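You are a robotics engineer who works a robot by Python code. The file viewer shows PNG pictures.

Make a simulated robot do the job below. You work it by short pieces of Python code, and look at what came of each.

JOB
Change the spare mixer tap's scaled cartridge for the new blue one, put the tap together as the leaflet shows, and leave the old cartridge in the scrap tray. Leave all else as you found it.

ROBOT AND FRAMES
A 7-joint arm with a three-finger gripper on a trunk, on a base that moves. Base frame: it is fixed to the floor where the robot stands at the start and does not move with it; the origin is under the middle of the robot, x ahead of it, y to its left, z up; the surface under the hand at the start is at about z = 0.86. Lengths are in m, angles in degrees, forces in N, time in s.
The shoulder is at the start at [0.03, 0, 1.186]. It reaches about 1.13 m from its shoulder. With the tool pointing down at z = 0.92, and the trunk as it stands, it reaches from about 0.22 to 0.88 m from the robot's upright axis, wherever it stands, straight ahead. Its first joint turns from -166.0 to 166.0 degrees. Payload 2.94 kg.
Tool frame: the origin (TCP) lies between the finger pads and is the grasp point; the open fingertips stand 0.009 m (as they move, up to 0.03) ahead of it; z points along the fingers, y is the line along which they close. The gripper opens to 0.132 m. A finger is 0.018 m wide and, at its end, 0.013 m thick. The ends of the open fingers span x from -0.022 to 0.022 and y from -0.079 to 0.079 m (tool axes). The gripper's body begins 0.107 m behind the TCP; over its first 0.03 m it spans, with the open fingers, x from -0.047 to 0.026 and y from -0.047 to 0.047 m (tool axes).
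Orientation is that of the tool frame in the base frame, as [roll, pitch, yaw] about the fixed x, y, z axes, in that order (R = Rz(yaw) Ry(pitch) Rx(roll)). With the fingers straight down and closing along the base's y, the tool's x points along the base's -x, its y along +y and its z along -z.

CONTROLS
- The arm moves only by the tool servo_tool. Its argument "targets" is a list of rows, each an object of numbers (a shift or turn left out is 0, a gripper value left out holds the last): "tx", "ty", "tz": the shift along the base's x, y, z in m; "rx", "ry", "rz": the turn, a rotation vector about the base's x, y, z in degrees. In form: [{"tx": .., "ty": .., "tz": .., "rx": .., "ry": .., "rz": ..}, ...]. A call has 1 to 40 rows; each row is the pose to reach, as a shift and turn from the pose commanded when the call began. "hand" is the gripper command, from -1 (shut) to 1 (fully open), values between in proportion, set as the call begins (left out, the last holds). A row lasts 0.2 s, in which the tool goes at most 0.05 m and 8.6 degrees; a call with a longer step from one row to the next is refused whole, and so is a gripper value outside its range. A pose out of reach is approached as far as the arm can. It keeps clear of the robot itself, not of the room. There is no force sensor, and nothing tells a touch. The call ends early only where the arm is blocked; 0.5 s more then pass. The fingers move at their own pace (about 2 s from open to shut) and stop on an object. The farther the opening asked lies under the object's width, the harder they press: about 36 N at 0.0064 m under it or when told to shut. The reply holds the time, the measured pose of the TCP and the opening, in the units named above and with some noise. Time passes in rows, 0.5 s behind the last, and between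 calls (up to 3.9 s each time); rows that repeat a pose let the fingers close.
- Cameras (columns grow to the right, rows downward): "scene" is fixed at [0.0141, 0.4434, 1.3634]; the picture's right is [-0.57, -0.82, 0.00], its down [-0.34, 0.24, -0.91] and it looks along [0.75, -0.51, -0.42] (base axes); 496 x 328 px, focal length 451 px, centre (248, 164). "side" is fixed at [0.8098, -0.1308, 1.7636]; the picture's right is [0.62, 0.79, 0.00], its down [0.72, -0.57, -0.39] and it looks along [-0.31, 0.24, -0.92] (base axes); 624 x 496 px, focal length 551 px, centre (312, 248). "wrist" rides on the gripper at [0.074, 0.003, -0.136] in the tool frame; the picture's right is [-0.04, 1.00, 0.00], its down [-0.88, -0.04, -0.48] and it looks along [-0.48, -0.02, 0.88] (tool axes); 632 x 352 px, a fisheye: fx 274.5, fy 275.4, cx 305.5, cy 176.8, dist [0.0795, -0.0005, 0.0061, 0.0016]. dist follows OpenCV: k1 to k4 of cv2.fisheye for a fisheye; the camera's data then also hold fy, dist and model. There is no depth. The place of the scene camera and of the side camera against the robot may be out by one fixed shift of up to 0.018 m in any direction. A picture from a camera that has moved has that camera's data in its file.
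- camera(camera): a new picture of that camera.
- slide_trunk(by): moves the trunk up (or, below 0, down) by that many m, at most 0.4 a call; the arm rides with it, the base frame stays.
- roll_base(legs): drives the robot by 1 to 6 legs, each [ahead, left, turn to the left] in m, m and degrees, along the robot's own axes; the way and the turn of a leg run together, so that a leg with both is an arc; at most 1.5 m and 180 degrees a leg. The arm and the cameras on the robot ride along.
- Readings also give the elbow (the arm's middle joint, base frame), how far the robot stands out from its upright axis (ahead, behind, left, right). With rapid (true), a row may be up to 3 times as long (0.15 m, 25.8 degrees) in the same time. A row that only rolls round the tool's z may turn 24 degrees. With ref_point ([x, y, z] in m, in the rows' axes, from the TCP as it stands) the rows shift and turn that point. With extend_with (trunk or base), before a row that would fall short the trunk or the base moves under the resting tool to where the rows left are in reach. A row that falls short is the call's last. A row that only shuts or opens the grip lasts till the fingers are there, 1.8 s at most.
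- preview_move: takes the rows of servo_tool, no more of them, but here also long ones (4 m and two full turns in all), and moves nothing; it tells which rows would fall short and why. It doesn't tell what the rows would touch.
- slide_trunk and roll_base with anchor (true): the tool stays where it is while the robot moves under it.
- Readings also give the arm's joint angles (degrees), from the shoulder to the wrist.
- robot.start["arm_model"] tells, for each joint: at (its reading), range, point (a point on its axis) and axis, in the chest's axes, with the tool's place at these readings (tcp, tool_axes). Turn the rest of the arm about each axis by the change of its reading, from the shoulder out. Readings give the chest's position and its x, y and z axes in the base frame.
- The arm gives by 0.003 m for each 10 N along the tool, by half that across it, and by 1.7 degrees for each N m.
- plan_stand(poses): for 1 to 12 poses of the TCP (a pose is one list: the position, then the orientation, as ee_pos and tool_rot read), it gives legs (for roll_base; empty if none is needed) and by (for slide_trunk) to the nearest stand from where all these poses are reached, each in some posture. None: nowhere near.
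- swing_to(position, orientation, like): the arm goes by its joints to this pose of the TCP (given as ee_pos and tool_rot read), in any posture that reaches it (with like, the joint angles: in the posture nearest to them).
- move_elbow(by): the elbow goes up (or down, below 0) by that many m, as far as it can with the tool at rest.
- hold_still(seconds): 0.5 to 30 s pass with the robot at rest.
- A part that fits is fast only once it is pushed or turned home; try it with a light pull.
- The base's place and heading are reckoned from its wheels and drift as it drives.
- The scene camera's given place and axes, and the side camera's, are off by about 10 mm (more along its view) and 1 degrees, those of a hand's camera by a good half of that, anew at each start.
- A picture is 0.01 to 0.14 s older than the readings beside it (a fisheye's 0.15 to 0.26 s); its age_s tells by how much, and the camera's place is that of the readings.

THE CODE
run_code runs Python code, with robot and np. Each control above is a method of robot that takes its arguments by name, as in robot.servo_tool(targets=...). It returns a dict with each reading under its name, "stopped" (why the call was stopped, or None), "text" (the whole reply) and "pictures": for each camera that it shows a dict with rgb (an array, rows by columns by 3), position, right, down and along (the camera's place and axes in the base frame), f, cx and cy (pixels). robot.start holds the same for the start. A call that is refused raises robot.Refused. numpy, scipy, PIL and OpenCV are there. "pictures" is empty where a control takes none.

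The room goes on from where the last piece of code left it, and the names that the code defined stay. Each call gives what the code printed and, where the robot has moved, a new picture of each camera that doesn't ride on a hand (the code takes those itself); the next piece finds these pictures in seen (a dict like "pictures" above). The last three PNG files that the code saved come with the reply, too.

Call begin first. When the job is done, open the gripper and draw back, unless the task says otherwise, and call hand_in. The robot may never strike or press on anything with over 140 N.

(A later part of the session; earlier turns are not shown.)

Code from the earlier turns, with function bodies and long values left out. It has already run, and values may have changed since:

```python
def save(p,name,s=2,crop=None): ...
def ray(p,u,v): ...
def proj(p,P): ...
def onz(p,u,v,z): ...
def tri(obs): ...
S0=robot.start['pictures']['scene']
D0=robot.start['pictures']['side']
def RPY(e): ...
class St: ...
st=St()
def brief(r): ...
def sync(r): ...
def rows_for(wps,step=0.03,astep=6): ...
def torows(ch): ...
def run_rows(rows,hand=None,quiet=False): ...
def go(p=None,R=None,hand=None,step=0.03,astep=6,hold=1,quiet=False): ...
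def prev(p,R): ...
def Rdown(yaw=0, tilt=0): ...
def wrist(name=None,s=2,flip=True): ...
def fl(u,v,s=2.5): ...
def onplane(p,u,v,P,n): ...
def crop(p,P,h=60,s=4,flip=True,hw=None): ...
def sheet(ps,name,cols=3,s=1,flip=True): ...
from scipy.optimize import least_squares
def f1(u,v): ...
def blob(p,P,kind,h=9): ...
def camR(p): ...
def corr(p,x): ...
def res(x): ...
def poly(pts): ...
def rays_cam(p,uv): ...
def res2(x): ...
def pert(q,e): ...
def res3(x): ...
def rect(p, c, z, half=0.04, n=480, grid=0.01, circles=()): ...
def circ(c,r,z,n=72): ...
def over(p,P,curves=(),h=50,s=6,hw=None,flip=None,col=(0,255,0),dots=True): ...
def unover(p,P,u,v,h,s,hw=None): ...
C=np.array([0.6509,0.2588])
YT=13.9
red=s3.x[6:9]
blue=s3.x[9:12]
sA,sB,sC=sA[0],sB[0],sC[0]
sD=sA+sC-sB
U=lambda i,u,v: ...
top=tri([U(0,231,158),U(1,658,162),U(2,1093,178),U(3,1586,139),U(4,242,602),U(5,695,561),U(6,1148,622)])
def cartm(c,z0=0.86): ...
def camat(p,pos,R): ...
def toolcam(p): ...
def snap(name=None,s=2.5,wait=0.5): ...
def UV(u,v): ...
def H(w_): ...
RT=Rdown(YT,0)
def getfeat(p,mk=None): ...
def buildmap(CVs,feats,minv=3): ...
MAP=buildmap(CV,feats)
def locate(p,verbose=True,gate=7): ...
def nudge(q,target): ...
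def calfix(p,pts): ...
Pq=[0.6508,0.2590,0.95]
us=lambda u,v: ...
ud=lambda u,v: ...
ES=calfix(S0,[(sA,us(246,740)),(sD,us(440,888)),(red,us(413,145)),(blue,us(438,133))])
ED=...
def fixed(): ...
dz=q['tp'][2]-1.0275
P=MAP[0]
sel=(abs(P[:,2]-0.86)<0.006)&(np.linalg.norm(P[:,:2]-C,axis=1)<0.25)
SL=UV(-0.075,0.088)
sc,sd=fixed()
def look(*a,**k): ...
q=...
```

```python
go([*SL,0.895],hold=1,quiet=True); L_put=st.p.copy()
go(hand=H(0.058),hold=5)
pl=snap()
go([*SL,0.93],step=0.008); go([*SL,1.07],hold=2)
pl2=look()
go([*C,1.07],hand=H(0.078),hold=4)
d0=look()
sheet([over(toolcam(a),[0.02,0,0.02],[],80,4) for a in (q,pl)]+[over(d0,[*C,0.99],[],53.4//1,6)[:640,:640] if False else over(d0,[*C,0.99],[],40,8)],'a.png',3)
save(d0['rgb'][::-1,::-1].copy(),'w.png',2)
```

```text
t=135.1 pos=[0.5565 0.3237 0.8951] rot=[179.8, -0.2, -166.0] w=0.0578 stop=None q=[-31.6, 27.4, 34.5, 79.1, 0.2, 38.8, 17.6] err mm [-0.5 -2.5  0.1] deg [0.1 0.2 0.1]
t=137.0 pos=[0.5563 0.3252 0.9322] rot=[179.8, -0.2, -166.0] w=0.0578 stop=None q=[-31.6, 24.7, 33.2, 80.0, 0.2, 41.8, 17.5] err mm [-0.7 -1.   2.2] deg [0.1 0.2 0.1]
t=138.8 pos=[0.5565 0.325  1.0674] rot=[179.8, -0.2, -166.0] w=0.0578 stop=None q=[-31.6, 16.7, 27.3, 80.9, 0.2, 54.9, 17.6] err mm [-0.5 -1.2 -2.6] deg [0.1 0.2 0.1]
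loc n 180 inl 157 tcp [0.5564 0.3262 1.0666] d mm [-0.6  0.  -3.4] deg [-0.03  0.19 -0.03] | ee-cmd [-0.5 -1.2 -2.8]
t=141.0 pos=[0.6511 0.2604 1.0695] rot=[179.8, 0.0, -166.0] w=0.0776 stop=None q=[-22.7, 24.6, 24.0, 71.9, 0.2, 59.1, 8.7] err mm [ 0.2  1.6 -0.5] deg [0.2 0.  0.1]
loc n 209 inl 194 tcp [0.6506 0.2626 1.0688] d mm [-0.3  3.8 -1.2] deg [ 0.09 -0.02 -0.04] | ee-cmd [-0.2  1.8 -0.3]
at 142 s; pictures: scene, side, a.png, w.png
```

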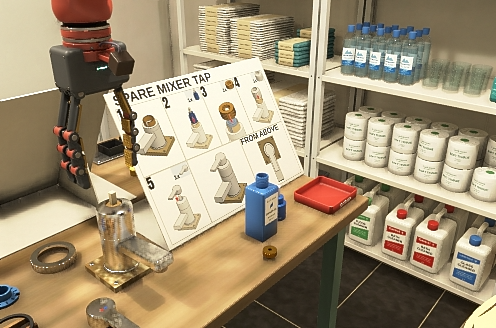

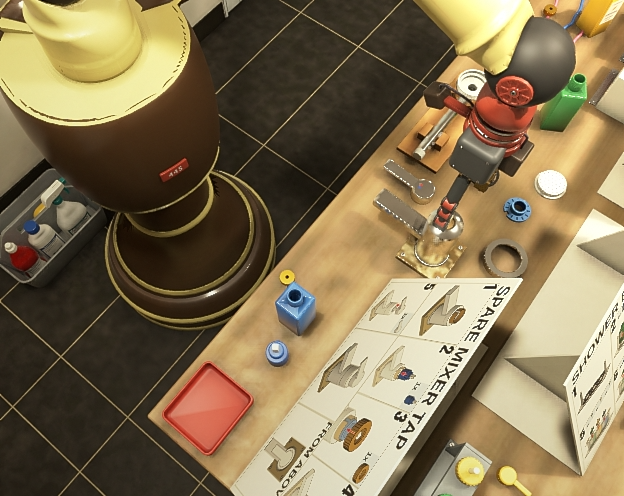

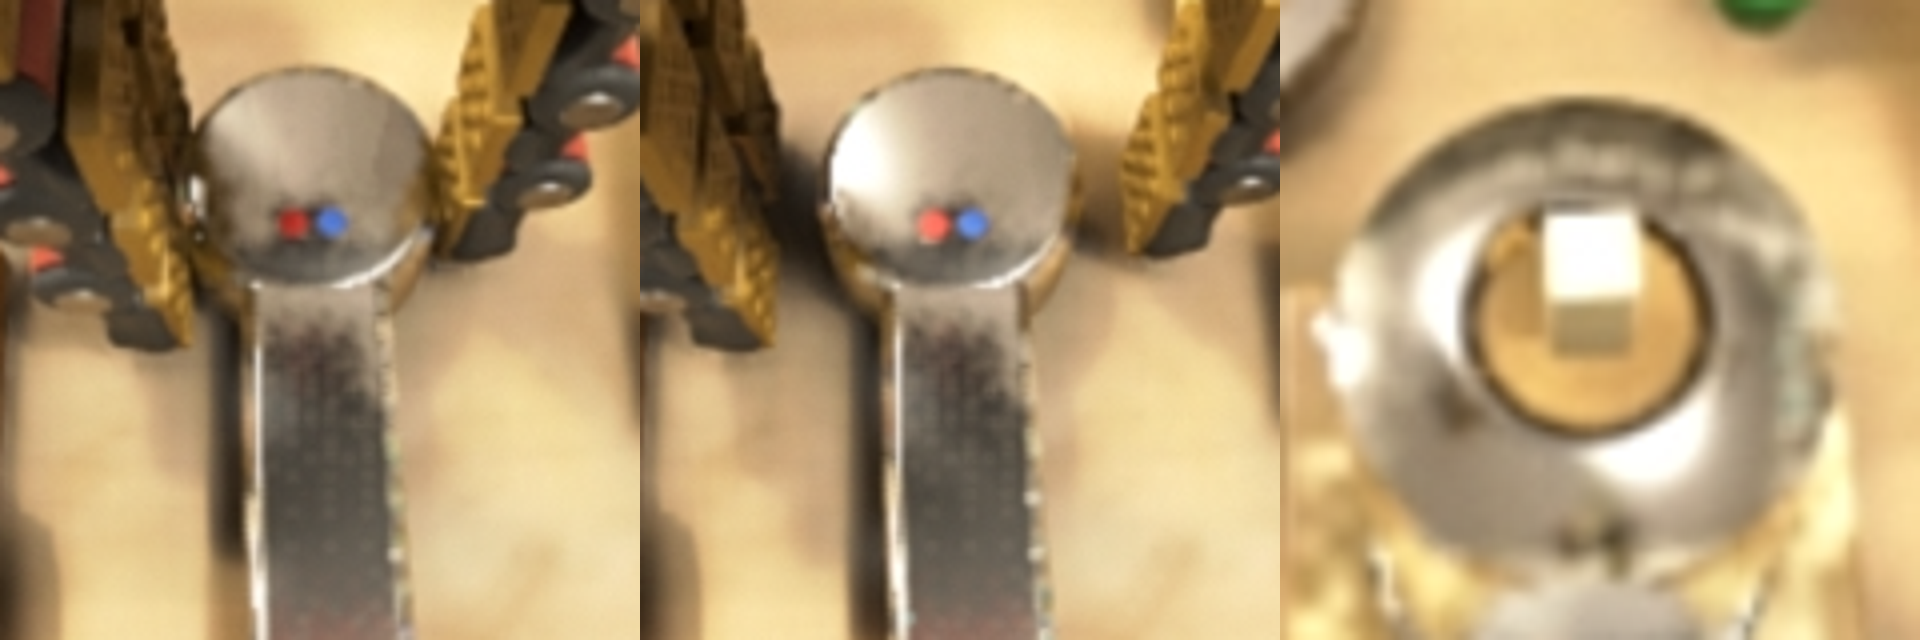

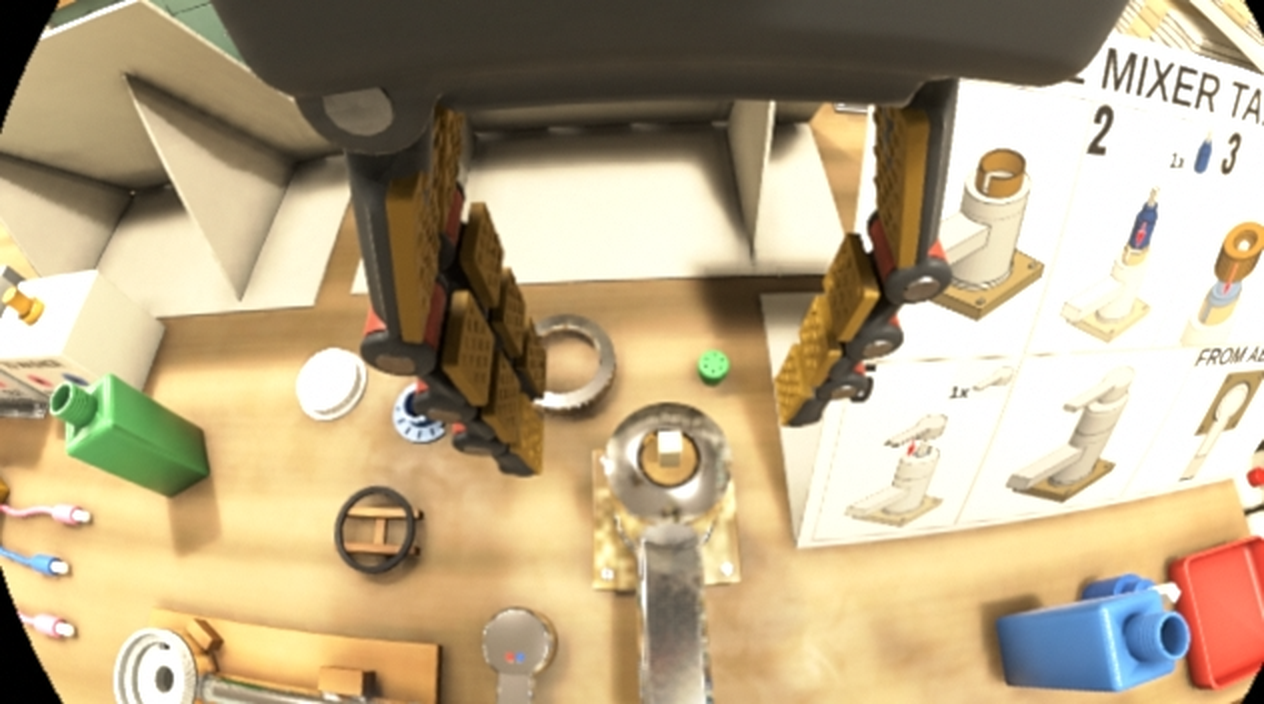

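```python
sc,sd=fixed()
go([*C,1.05],Rdown(YT-45,0),astep=8); d1=look()
go([*UV(-0.05,0),1.05],Rdown(YT,20),astep=8); d2=look()
def sq(c,a,z,yaw,n=4):
    e1=np.array([np.cos(np.radians(yaw)),np.sin(np.radians(yaw))]);e2=np.array([-e1[1],e1[0]])
    cs=[c+a*(i*e1+j*e2) for i,j in [(1,1),(1,-1),(-1,-1),(-1,1),(1,1)]]
    return np.array([[*(cs[k]+(cs[k+1]-cs[k])*t),z] for k in range(4) for t in np.arange(n)/n])
cur=[sq(C,0.0045,1.009,YT),circ(C,0.013,0.992,24),circ(C,0.0275,0.985,36),circ(C,0.0275,0.950,36)]
sheet([over(a,[*C,0.985],cur,50,6) for a in (d0,d1,d2,sc)],'a.png',2)
```

```text
t=143.1 pos=[0.6511 0.2572 1.0495] rot=[-180.0, -0.2, 148.9] w=0.0776 stop=None q=[-22.4, 25.3, 24.9, 72.2, 0.2, 57.3, 53.5] err mm [ 0.2 -1.6 -0.5] deg [0.1 0.2 0. ]
loc n 71 inl 54 tcp [0.6506 0.2587 1.0493] d mm [-0.3 -0.1 -0.7] deg [0.09 0.15 0.14] | ee-cmd [ 0.  -1.5 -0.1]
t=145.8 pos=[0.6024 0.2454 1.051 ] rot=[-179.9, 20.1, -165.9] w=0.0776 stop=None q=[-24.8, 5.7, 34.7, 93.3, -8.6, 26.5, 17.8] err mm [ 0.  -1.4  1. ] deg [-0.1 -0.1  0.2]
loc n 179 inl 148 tcp [0.6019 0.2474 1.0501] d mm [-0.5  0.6  0.1] deg [-0.2  -0.07  0.08] | ee-cmd [-0.4 -1.1  0.7]
at 146 s; pictures: scene, side, a.png
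```

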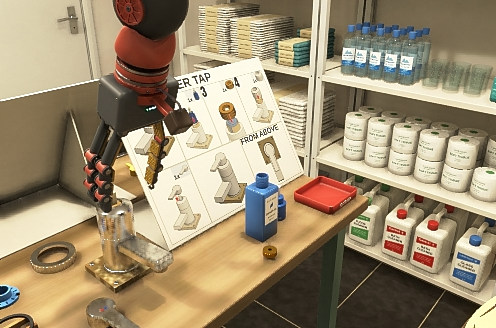

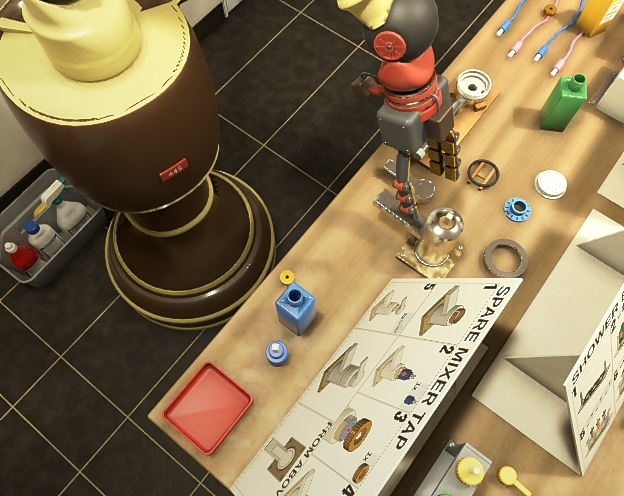

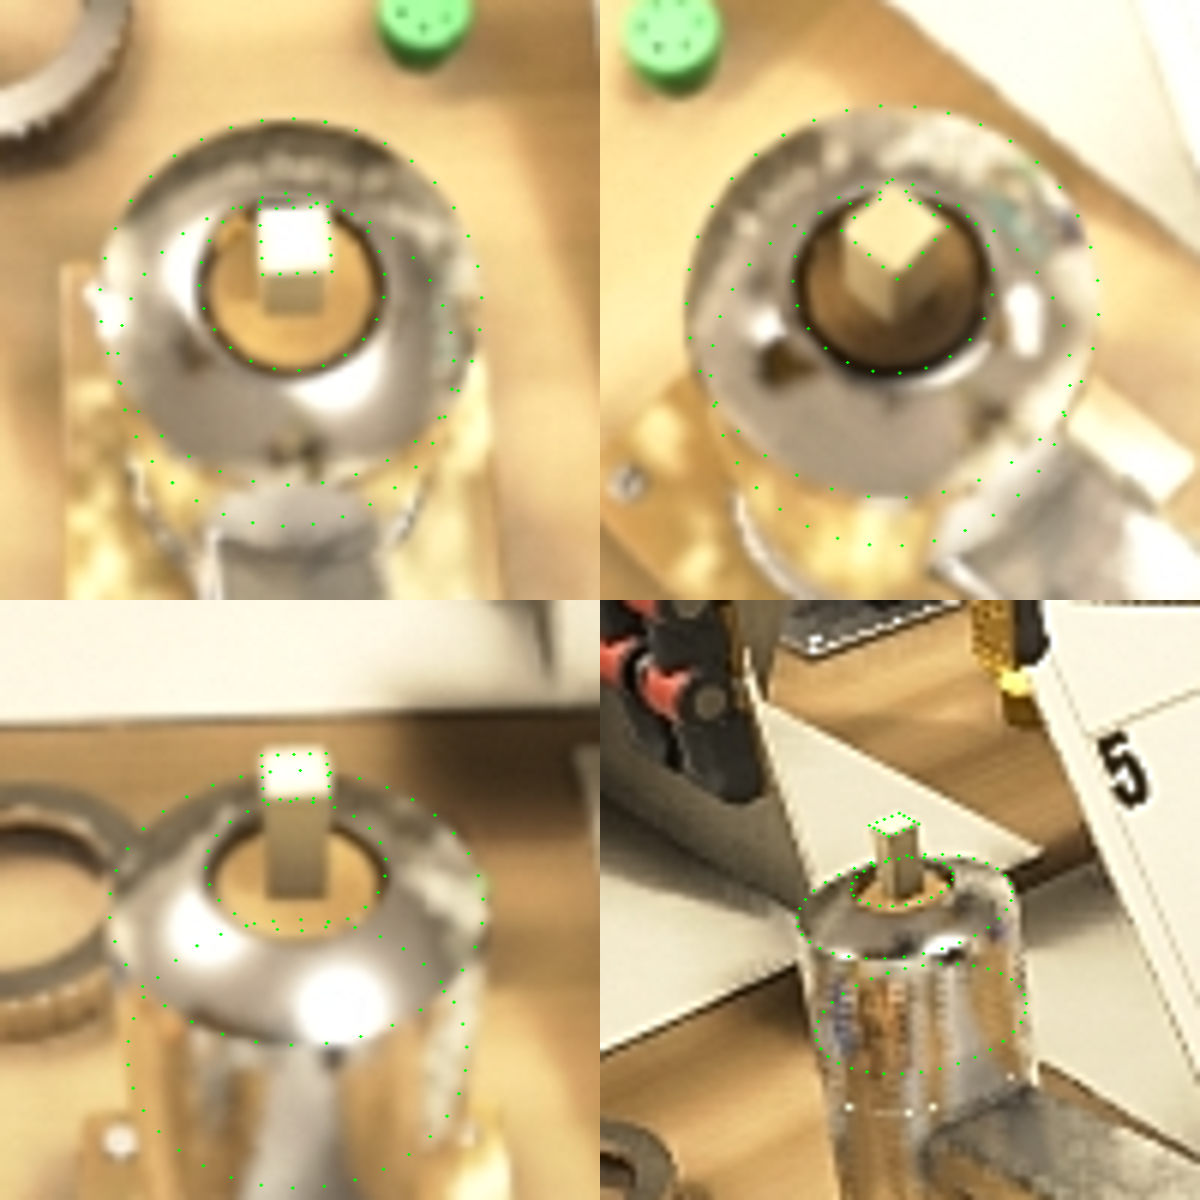

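```python
def settle(target,tol=0.0006,n=3,zt=0.001):
    for i in range(n):
        q=look(); d=np.array(target)-q['tp']
        if np.linalg.norm(d[:2])<tol and abs(d[2])<zt: return q
        nudge(q,target)
    return look()
go([*C,1.05],RT,astep=8)
go([*C,0.990],step=0.01,hold=2)
q=settle([*C,0.990])
go(hand=H(0.044),hold=8)
g=look(); print(g['w']); G_dome=g; out=[g]
for dz in (0.003,0.003,0.003):
    go(st.p+[0,0,dz],step=0.0015,hold=2,quiet=True); out.append(look()); print(out[-1]['w'])
sc,sd=fixed()
sheet([over(toolcam(a),[0,0,0.01],[],60,5) for a in out]+[over(sc,[*C,0.98],[],50,6)],'a.png',3)
```

```text
t=147.7 pos=[0.6515 0.2568 1.0489] rot=[-180.0, 0.0, -165.8] w=0.0776 stop=None q=[-22.5, 25.6, 24.2, 72.9, 0.0, 56.9, 8.4] err mm [ 0.6 -2.  -1.1] deg [-0.  -0.   0.3]
t=149.5 pos=[0.6496 0.2593 0.9909] rot=[-180.0, 0.0, -165.8] w=0.0776 stop=None q=[-22.6, 28.6, 26.6, 73.0, -0.1, 51.3, 8.6] err mm [-1.3  0.5  0.9] deg [-0.  -0.   0.3]
loc n 148 inl 115 tcp [0.651  0.2603 0.9889] d mm [ 0.1  1.5 -1.1] deg [-0.09 -0.07  0.15] | ee-cmd [-0.9  0.7  0.8]
loc n 149 inl 120 tcp [0.6506 0.259  0.9904] d mm [-0.2  1.7 -0.7] deg [-0.09 -0.13  0.16] | ee-cmd [-0.1  0.7 -0.4]
t=154.4 pos=[0.6507 0.2577 0.9909] rot=[-180.0, 0.0, -165.8] w=0.0565 stop=None q=[-22.4, 28.4, 26.6, 73.1, -0.1, 51.5, 8.4] err mm [-0.1  0.4 -0.2] deg [-0.  -0.   0.3]
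loc n 170 inl 141 tcp [0.6507 0.2586 0.9906] d mm [-0.2  1.3 -0.5] deg [-0.12 -0.06  0.15] | ee-cmd [-0.1  0.4 -0.2]
0.0565
loc n 171 inl 138 tcp [0.6509 0.258  0.9935] d mm [ 0.1  0.7 -0.6] deg [-0.16 -0.03  0.15] | ee-cmd [-0.  -1.6  0.2]
0.0565
loc n 155 inl 124 tcp [0.65   0.2576 0.997 ] d mm [-0.8  0.3 -0.1] deg [-0.12 -0.1   0.18] | ee-cmd [0.6 0.6 0.8]
0.0565
loc n 167 inl 125 tcp [0.6509 0.2574 0.9992] d mm [ 0.1  0.1 -0.9] deg [-0.1  -0.02  0.14] | ee-cmd [ 0.3 -1.2 -1. ]
0.0565
at 159 s; pictures: scene, side, a.png
```

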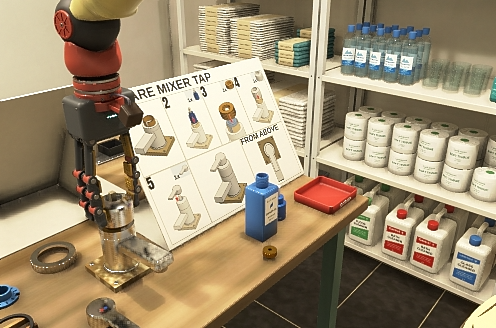

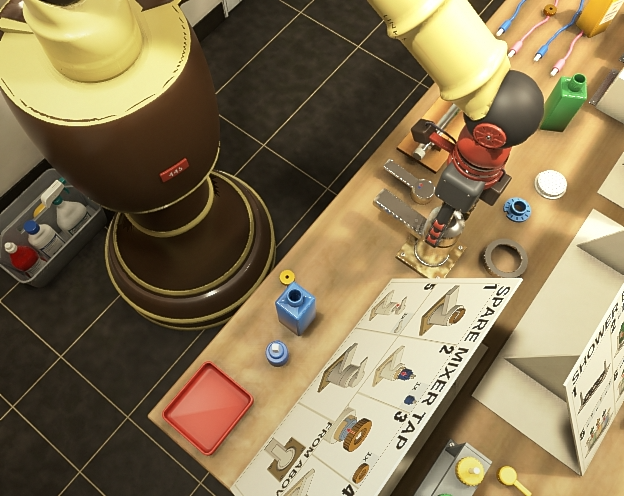

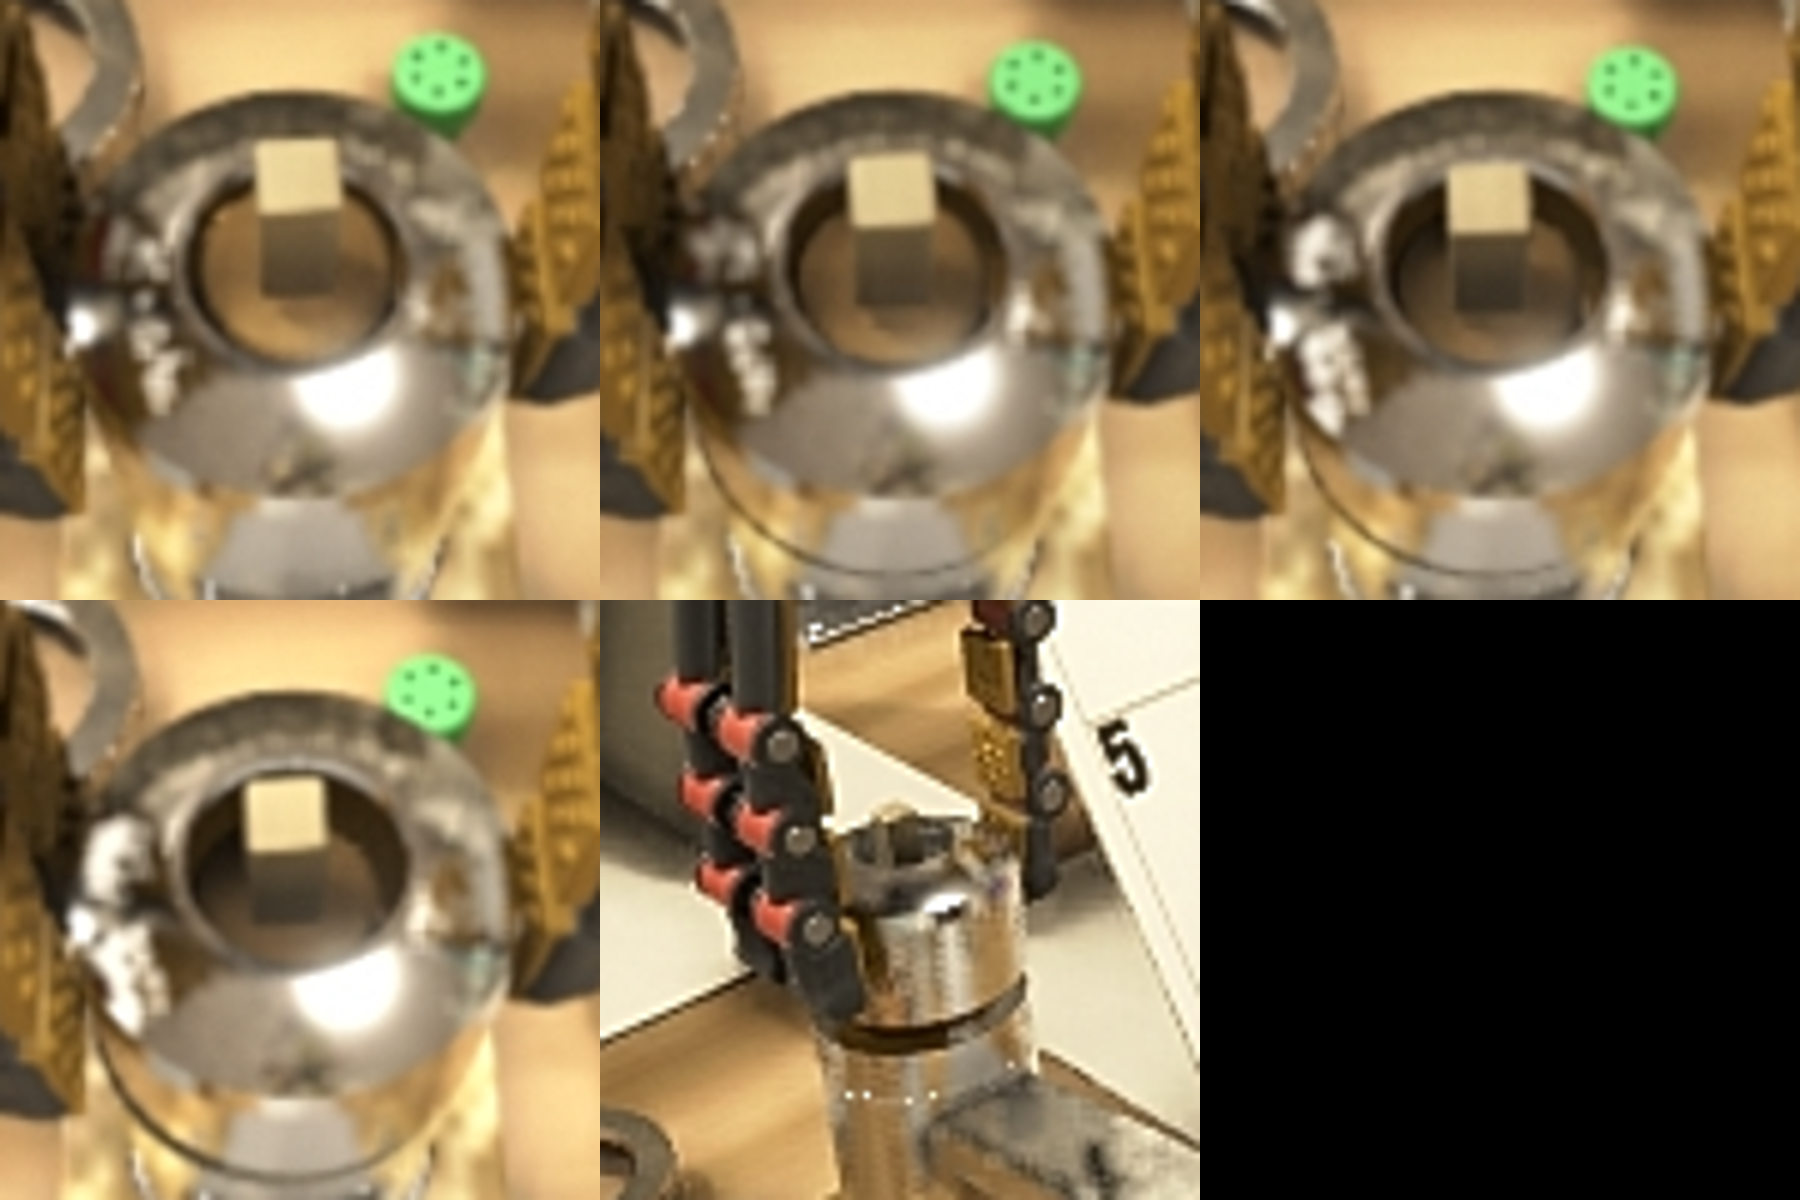

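```python
go([st.p[0],st.p[1]+0.0008,1.07],step=0.005,hold=2)
q=look(); sc,sd=fixed(); dz=q['tp'][2]-G_dome['tp'][2]
sheet([over(sc,[*C,1.0],[],60,8),over(sc,[*C,1.0],[circ(C,0.028,0.95+dz,24),circ(C,0.028,0.95,24),circ(C,0.024,0.975,24)],60,8)],'a.png',2)
SD=UV(-0.145,-0.115)
go([*SD,1.07]); go([*SD,0.93],step=0.02); go([*SD,0.908],step=0.006,hold=2)
def lower(zmin,dz=0.002,lag=0.0028):
    e0=[]
    while st.p[2]>zmin:
        r=go(st.p+[0,0,-dz],step=dz,hold=1,quiet=True); e=r['ee_pos'][2]-st.p[2]; print(round(st.p[2],4),r['ee_pos'],r['tool_rot'],round(e*1000,1))
        if e>lag: break
lower(0.897)
pd_=snap('w.png',2)
```

```text
t=162.8 pos=[0.652  0.2557 1.069 ] rot=[-180.0, 0.0, -165.8] w=0.0565 stop=None q=[-22.4, 24.9, 23.2, 72.5, -0.1, 59.0, 8.3] err mm [ 1.2 -2.4 -1. ] deg [-0.  -0.   0.3]
loc n 249 inl 222 tcp [0.6521 0.2575 1.0692] d mm [ 1.3 -0.6 -0.8] deg [-0.12 -0.    0.14] | ee-cmd [ 1.  -2.6 -0.9]
t=165.5 pos=[0.5368 0.1123 1.069 ] rot=[-180.0, -0.1, -165.8] w=0.0565 stop=None q=[-12.3, 3.4, 30.9, 96.7, -0.1, 48.7, -1.7] err mm [-1. -0. -1.] deg [-0.   0.1  0.3]
t=167.4 pos=[0.5384 0.1113 0.9311] rot=[-180.0, 0.0, -165.8] w=0.0565 stop=None q=[-12.3, 12.7, 38.3, 95.2, -0.1, 33.4, -1.7] err mm [ 0.6 -1.   1.1] deg [-0.  -0.   0.3]
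t=168.9 pos=[0.5377 0.1115 0.9063] rot=[-180.0, 0.0, -165.8] w=0.0565 stop=None q=[-12.3, 14.7, 39.4, 94.5, -0.1, 31.1, -1.6] err mm [-0.1 -0.8 -1.7] deg [-0.  -0.   0.3]
0.906 [0.5387, 0.1116, 0.9066] [-180.0, 0.0, -165.8] 0.6
0.904 [0.5376, 0.1125, 0.9051] [-180.0, 0.0, -165.8] 1.1
0.902 [0.5371, 0.1119, 0.9035] [-180.0, 0.0, -165.9] 1.5
0.9 [0.5377, 0.1113, 0.9] [-180.0, 0.0, -165.8] 0.0
0.898 [0.5384, 0.1112, 0.8988] [-180.0, 0.0, -165.8] 0.8
0.896 [0.5386, 0.111, 0.8988] [-180.0, 0.0, -165.9] 2.8
at 173 s; pictures: scene, side, a.png, w.png
```

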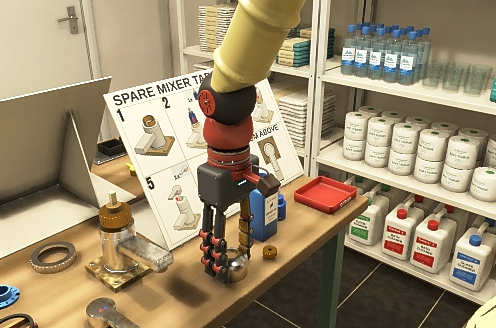

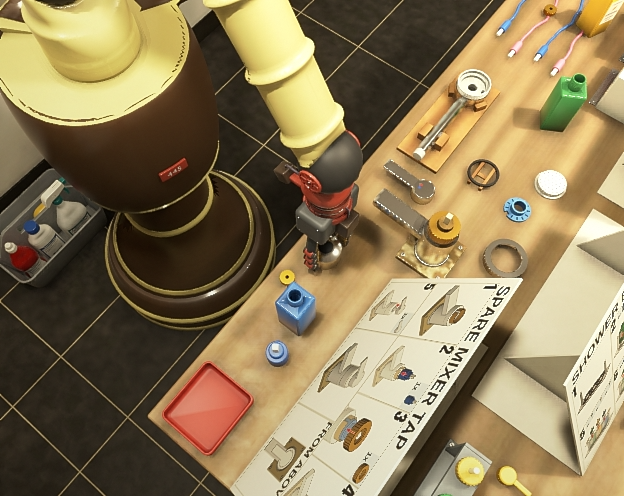

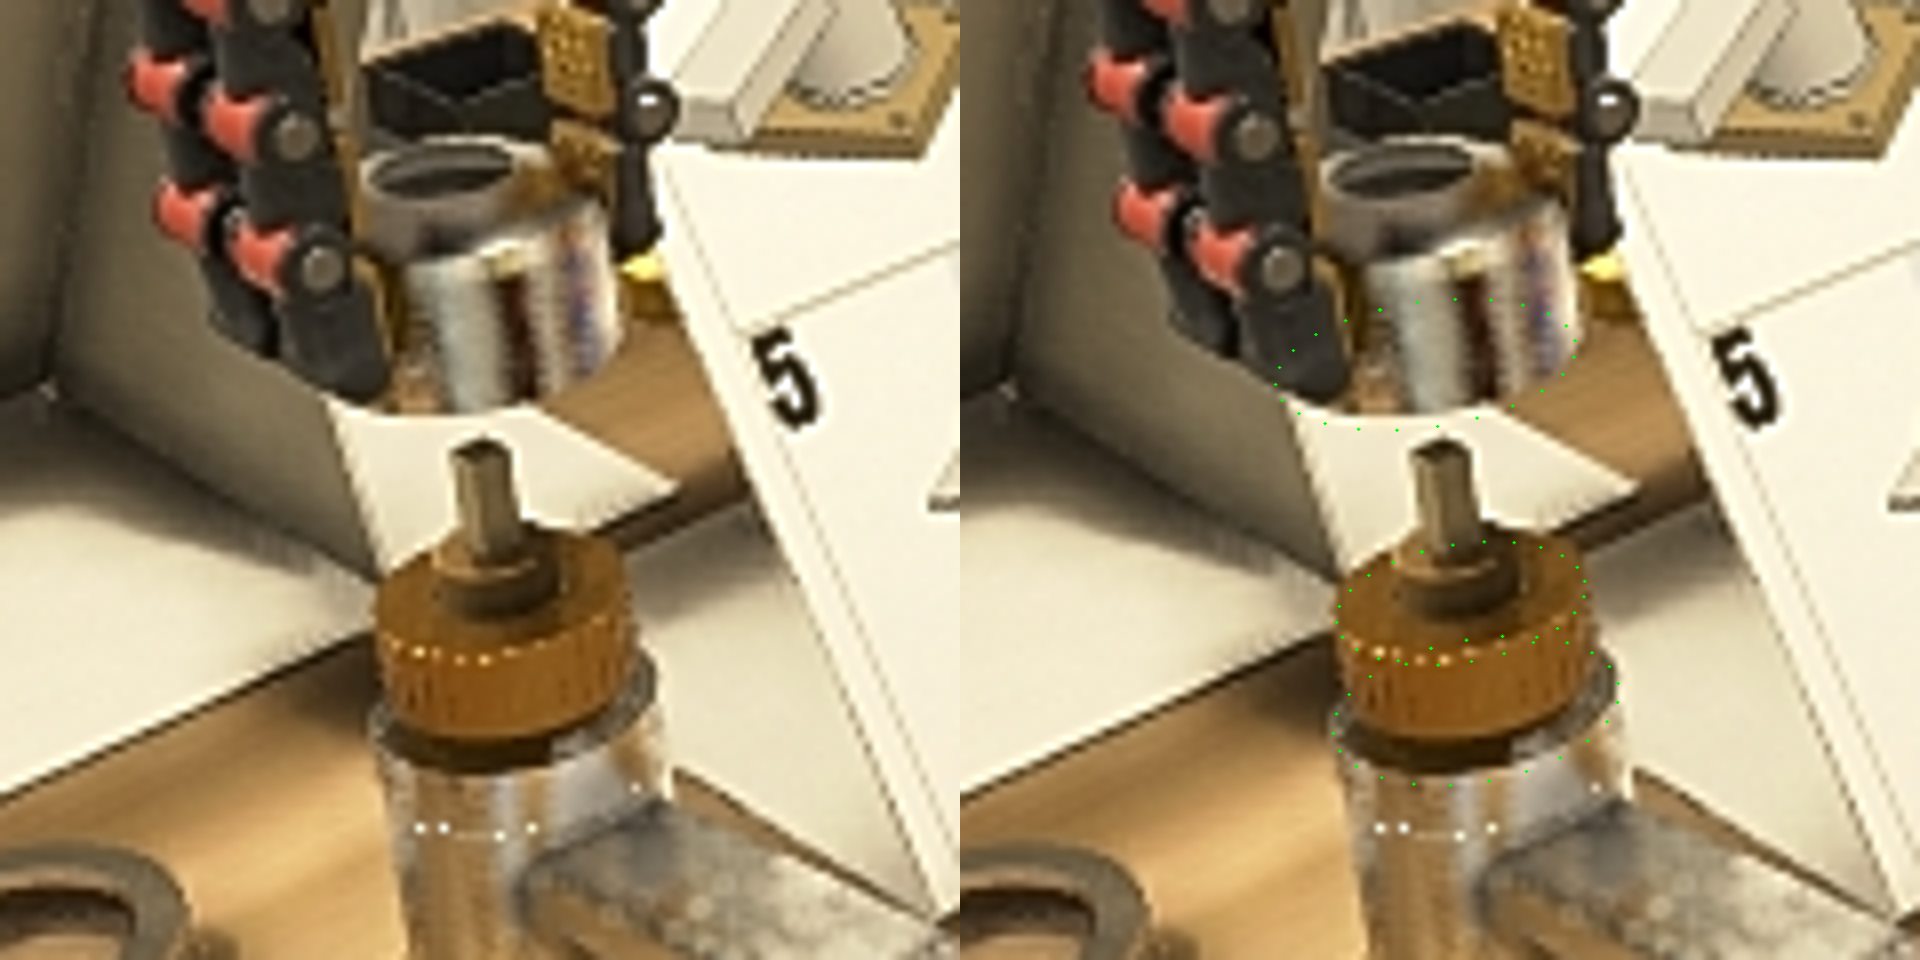

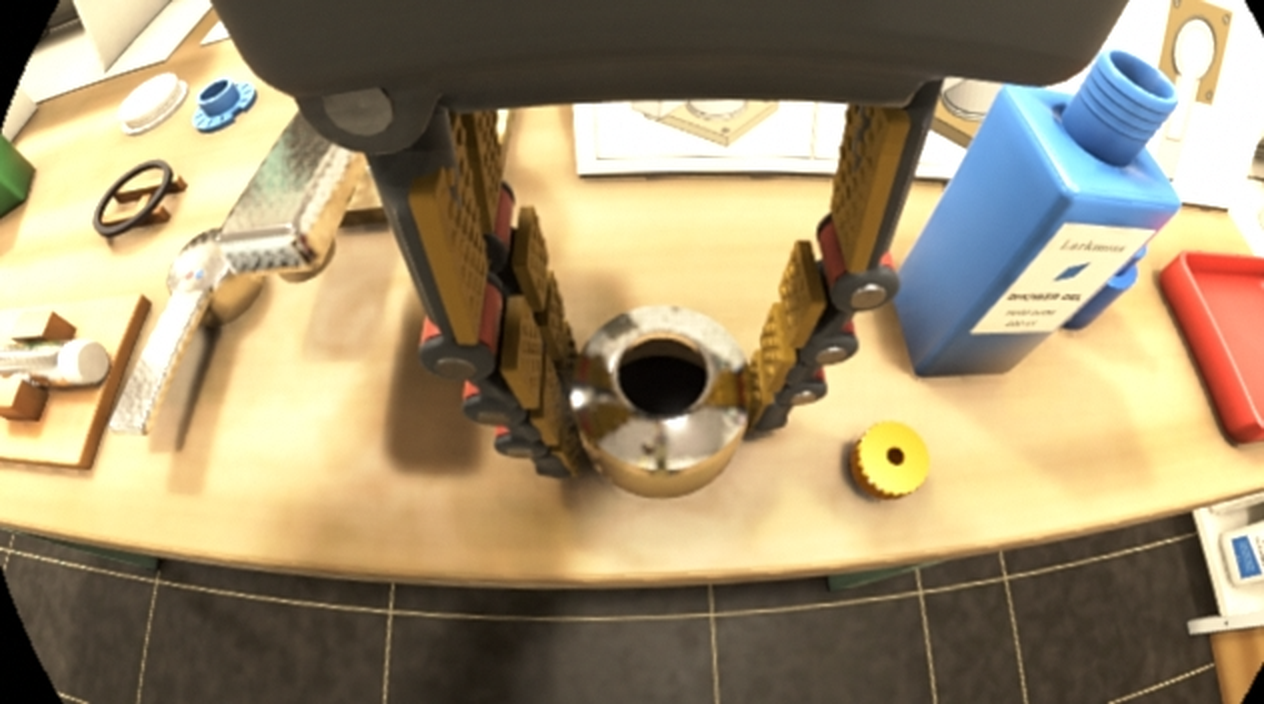

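```python
go([*SD,0.8985],hold=1,quiet=True); D_put=st.p.copy()
go(hand=H(0.074),hold=5)
go([*SD,0.94],step=0.008); go([*SD,1.06],hold=1)
go([*UV(-0.05,0),1.04],Rdown(YT,25),astep=8,hold=2); n2=look()
go([*C,1.05],Rdown(YT-60,0),astep=8); n1=look()
go([*C,1.05],RT,astep=8); n0=look(); sc,sd=fixed(); n_sc=sc
cur=[sq(C,0.0045,1.0095,YT),circ(C,0.012,0.9875,24),circ(C,0.0245,0.978,36),circ(C,0.0245,0.958,36),circ(C,0.028,0.952,36)]
sheet([over(a,[*C,0.98],cur,45,7) for a in (n0,n1,n2,sc)]+[over(a,[*C,0.98],[],45,7) for a in (n0,n2)],'a.png',3)
```

```text
t=175.0 pos=[0.5378 0.111  0.8988] rot=[-180.0, -0.1, -165.8] w=0.0739 stop=None q=[-12.3, 15.5, 39.7, 94.0, -0.2, 30.5, -1.6] err mm [ 0.  -1.3  0.3] deg [-0.   0.1  0.3]
t=176.9 pos=[0.5397 0.1106 0.941 ] rot=[-180.0, -0.1, -165.8] w=0.0739 stop=None q=[-12.3, 12.1, 37.7, 95.3, -0.2, 34.7, -1.6] err mm [ 1.9 -1.7  1. ] deg [-0.   0.1  0.3]
t=178.3 pos=[0.5375 0.1135 1.0585] rot=[-180.0, -0.1, -165.8] w=0.0739 stop=None q=[-12.4, 4.1, 31.4, 96.7, -0.1, 47.6, -1.6] err mm [-0.3  1.2 -1.5] deg [-0.   0.1  0.3]
t=180.1 pos=[0.6005 0.2439 1.0399] rot=[179.9, 25.0, -165.8] w=0.0739 stop=None q=[-25.1, 3.2, 38.1, 95.6, -14.1, 18.7, 23.4] err mm [-1.9 -2.9 -0.1] deg [0.1 0.  0.3]
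loc n 135 inl 112 tcp [0.601  0.2466 1.0394] d mm [-1.4 -0.2 -0.6] deg [0.04 0.14 0.22] | ee-cmd [-1.9 -1.2 -0.8]
t=183.2 pos=[0.6506 0.2578 1.0485] rot=[-180.0, 0.4, 133.8] w=0.0739 stop=None q=[-22.6, 24.4, 26.6, 71.1, -0.3, 57.5, 68.9] err mm [-0.3 -1.  -1.5] deg [-0.3 -0.3 -0.1]
loc n 82 inl 67 tcp [0.6496 0.2587 1.0487] d mm [-1.3 -0.1 -1.3] deg [-0.29 -0.41 -0.02] | ee-cmd [-0.4 -1.2 -1.4]
t=185.8 pos=[0.6519 0.257  1.0491] rot=[-180.0, -0.1, -165.8] w=0.0739 stop=None q=[-22.5, 24.7, 26.4, 71.0, -0.1, 57.7, 8.5] err mm [ 1.  -1.8 -0.9] deg [-0.   0.1  0.3]
loc n 224 inl 192 tcp [0.6512 0.2592 1.0495] d mm [ 0.3  0.4 -0.5] deg [-0.22  0.15  0.01] | ee-cmd [ 0.8 -1.7 -0.9]
at 186 s; pictures: scene, side, a.png
```

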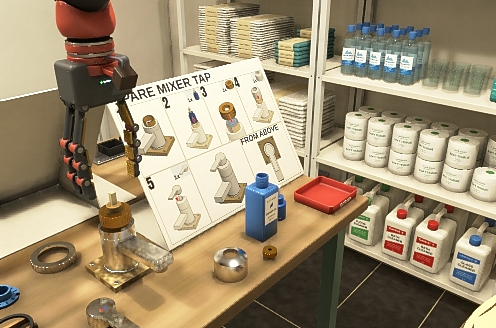

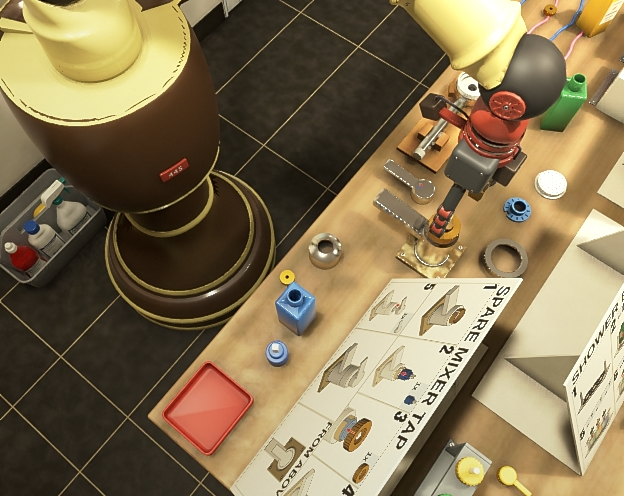

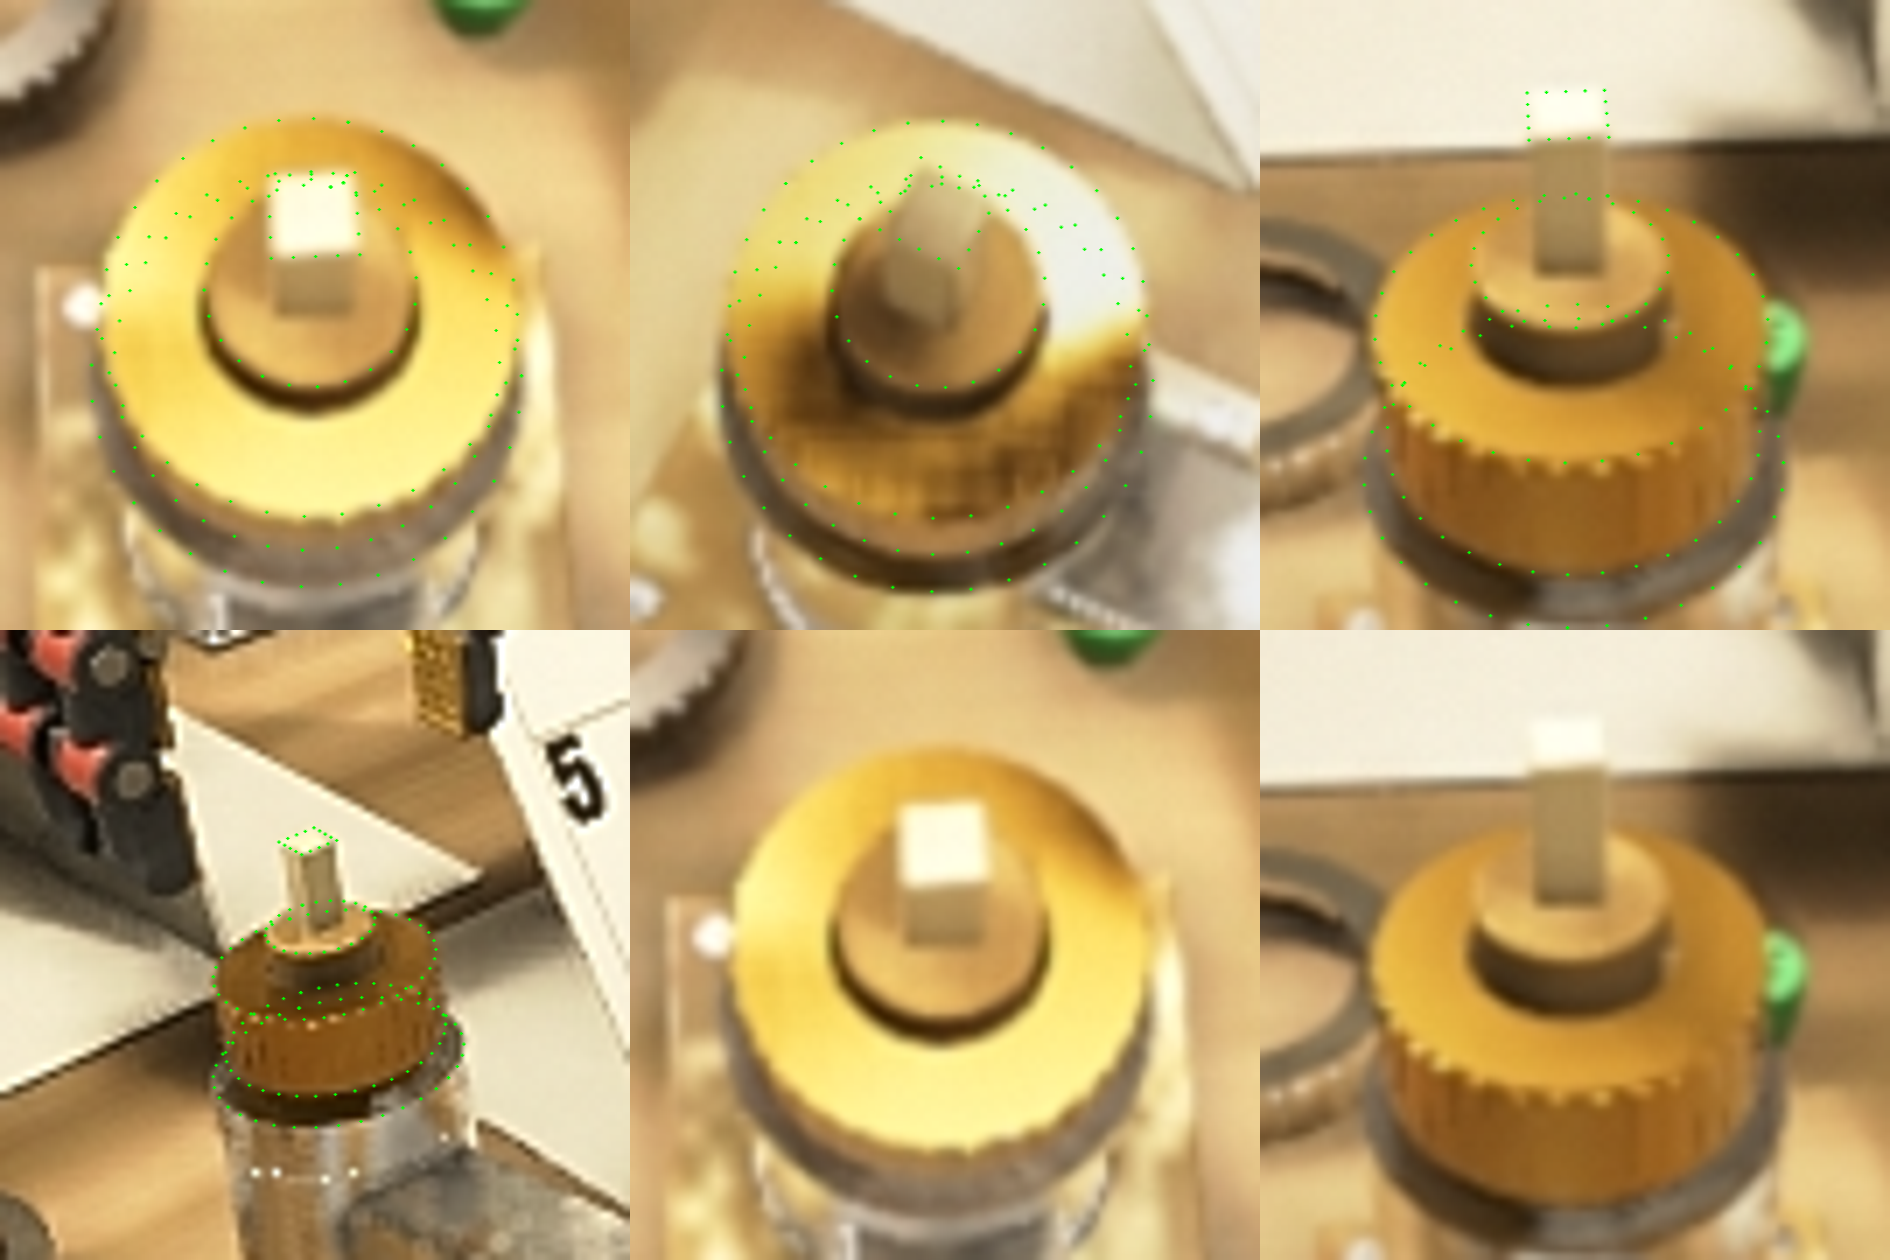

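```python
def yaw_of(R): return (R.as_euler('xyz',degrees=True)[2]+360)%360-180
st.yaw=YT
def turn(y1,dz=0,astep=8,hold=1,quiet=False):
    y0=yaw_of(st.R); n=int(np.ceil(abs(y1-y0)/astep)); p0=st.p.copy()
    rows=[(p0+[0,0,dz*i/n],Rdown(y0+(y1-y0)*i/n,0)) for i in range(1,n+1)]; rows+=[rows[-1]]*hold
    return run_rows(rows,None,quiet)
go(hand=H(0.070),hold=1,quiet=True)
turn(-110)
go([*C,0.988],step=0.01,hold=2)
q=settle([*C,0.988])
go(hand=H(0.038),hold=8)
g=look(); print(g['w']); out=[g]; G_nut=g
for y in (-100,-90,-70):
    turn(y,astep=4); out.append(look()); print(out[-1]['w'])
sc,sd=fixed()
sheet([over(toolcam(a),[0,0,0.01],[],60,5) for a in out]+[over(sc,[*C,0.98],[],50,6)],'a.png',3)
```

```text
t=190.6 pos=[0.6479 0.2568 1.0495] rot=[-179.9, 0.2, 69.7] w=0.0697 stop=None q=[-22.5, 24.6, 26.3, 71.4, -0.1, 57.8, 132.9] err mm [-3.  -2.  -0.5] deg [-0.2  0.2 -0.3]
t=192.9 pos=[0.6518 0.2567 0.9872] rot=[-179.9, 0.3, 69.9] w=0.0697 stop=None q=[-22.4, 28.0, 28.6, 71.2, -0.2, 52.2, 132.6] err mm [ 0.9 -2.1 -0.8] deg [-0.2  0.2 -0.1]
loc n 31 inl 13 tcp [0.6506 0.2567 0.9874] d mm [-0.3 -2.1 -0.6] deg [0.55 0.19 0.13] | ee-cmd [ 0.9 -2.2 -0.7]
loc n 32 inl 10 tcp [0.6506 0.2597 0.9886] d mm [-0.6 -1.2  0. ] deg [-0.06  0.04  0.16] | ee-cmd [ 1.  -3.4  1.5]
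loc n 35 inl 13 tcp [0.6516 0.2583 0.9881] d mm [ 0.1 -1.8  0.1] deg [0.51 0.12 0.04] | ee-cmd [ 0.6 -2.5  2.1]
loc n 34 inl 11 tcp [0.6496 0.2602 0.9877] d mm [-1.2 -0.4 -0.2] deg [0.2  0.17 0.23] | ee-cmd [ 0.1 -0.3 -0.6]
t=199.7 pos=[0.6514 0.2581 0.9879] rot=[-179.9, -0.1, 69.9] w=0.0484 stop=None q=[-22.5, 27.7, 28.8, 71.4, 0.1, 51.6, 132.5] err mm [ 0.6 -2.5  0. ] deg [ 0.1  0.1 -0.1]
loc n 37 inl 17 tcp [0.6511 0.2589 0.9876] d mm [ 0.3 -1.6 -0.3] deg [ 0.89 -0.19  0.17] | ee-cmd [ 0.6 -2.5  0. ]
0.0484
t=201.2 pos=[0.6512 0.2581 0.9879] rot=[-179.9, -0.1, 79.9] w=0.0484 stop=None q=[-22.6, 27.6, 28.8, 71.5, 0.1, 51.6, 122.6] err mm [ 0.4 -2.5  0. ] deg [ 0.1  0.1 -0.1]
loc n 43 inl 21 tcp [0.6501 0.2589 0.9869] d mm [-0.8 -1.6 -0.9] deg [ 0.52 -0.3   0.09] | ee-cmd [ 0.4 -2.5  0. ]
0.0484
t=202.6 pos=[0.651  0.2582 0.9879] rot=[-180.0, 0.0, 90.0] w=0.0484 stop=None q=[-22.6, 27.7, 28.7, 71.5, 0.0, 51.7, 112.7] err mm [ 0.2 -2.4  0. ] deg [-0.  0. -0.]
loc n 38 inl 22 tcp [0.6499 0.2587 0.9888] d mm [-1.  -1.9  0.9] deg [ 0.68 -0.37  0.06] | ee-cmd [ 0.2 -2.4  0. ]
0.0484
t=204.4 pos=[0.6511 0.259  0.9886] rot=[179.9, 0.1, 109.6] w=0.0484 stop=None q=[-22.7, 27.8, 28.7, 71.4, -0.3, 51.8, 93.1] err mm [ 0.3 -1.6  0.7] deg [-0.1 -0.1 -0.4]
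loc n 38 inl 26 tcp [0.6501 0.26   0.9879] d mm [-0.7 -0.5  0. ] deg [-0.15 -0.49 -0.18] | ee-cmd [ 0.3 -1.5  0.7]
0.0484
at 205 s; pictures: scene, side, a.png
```

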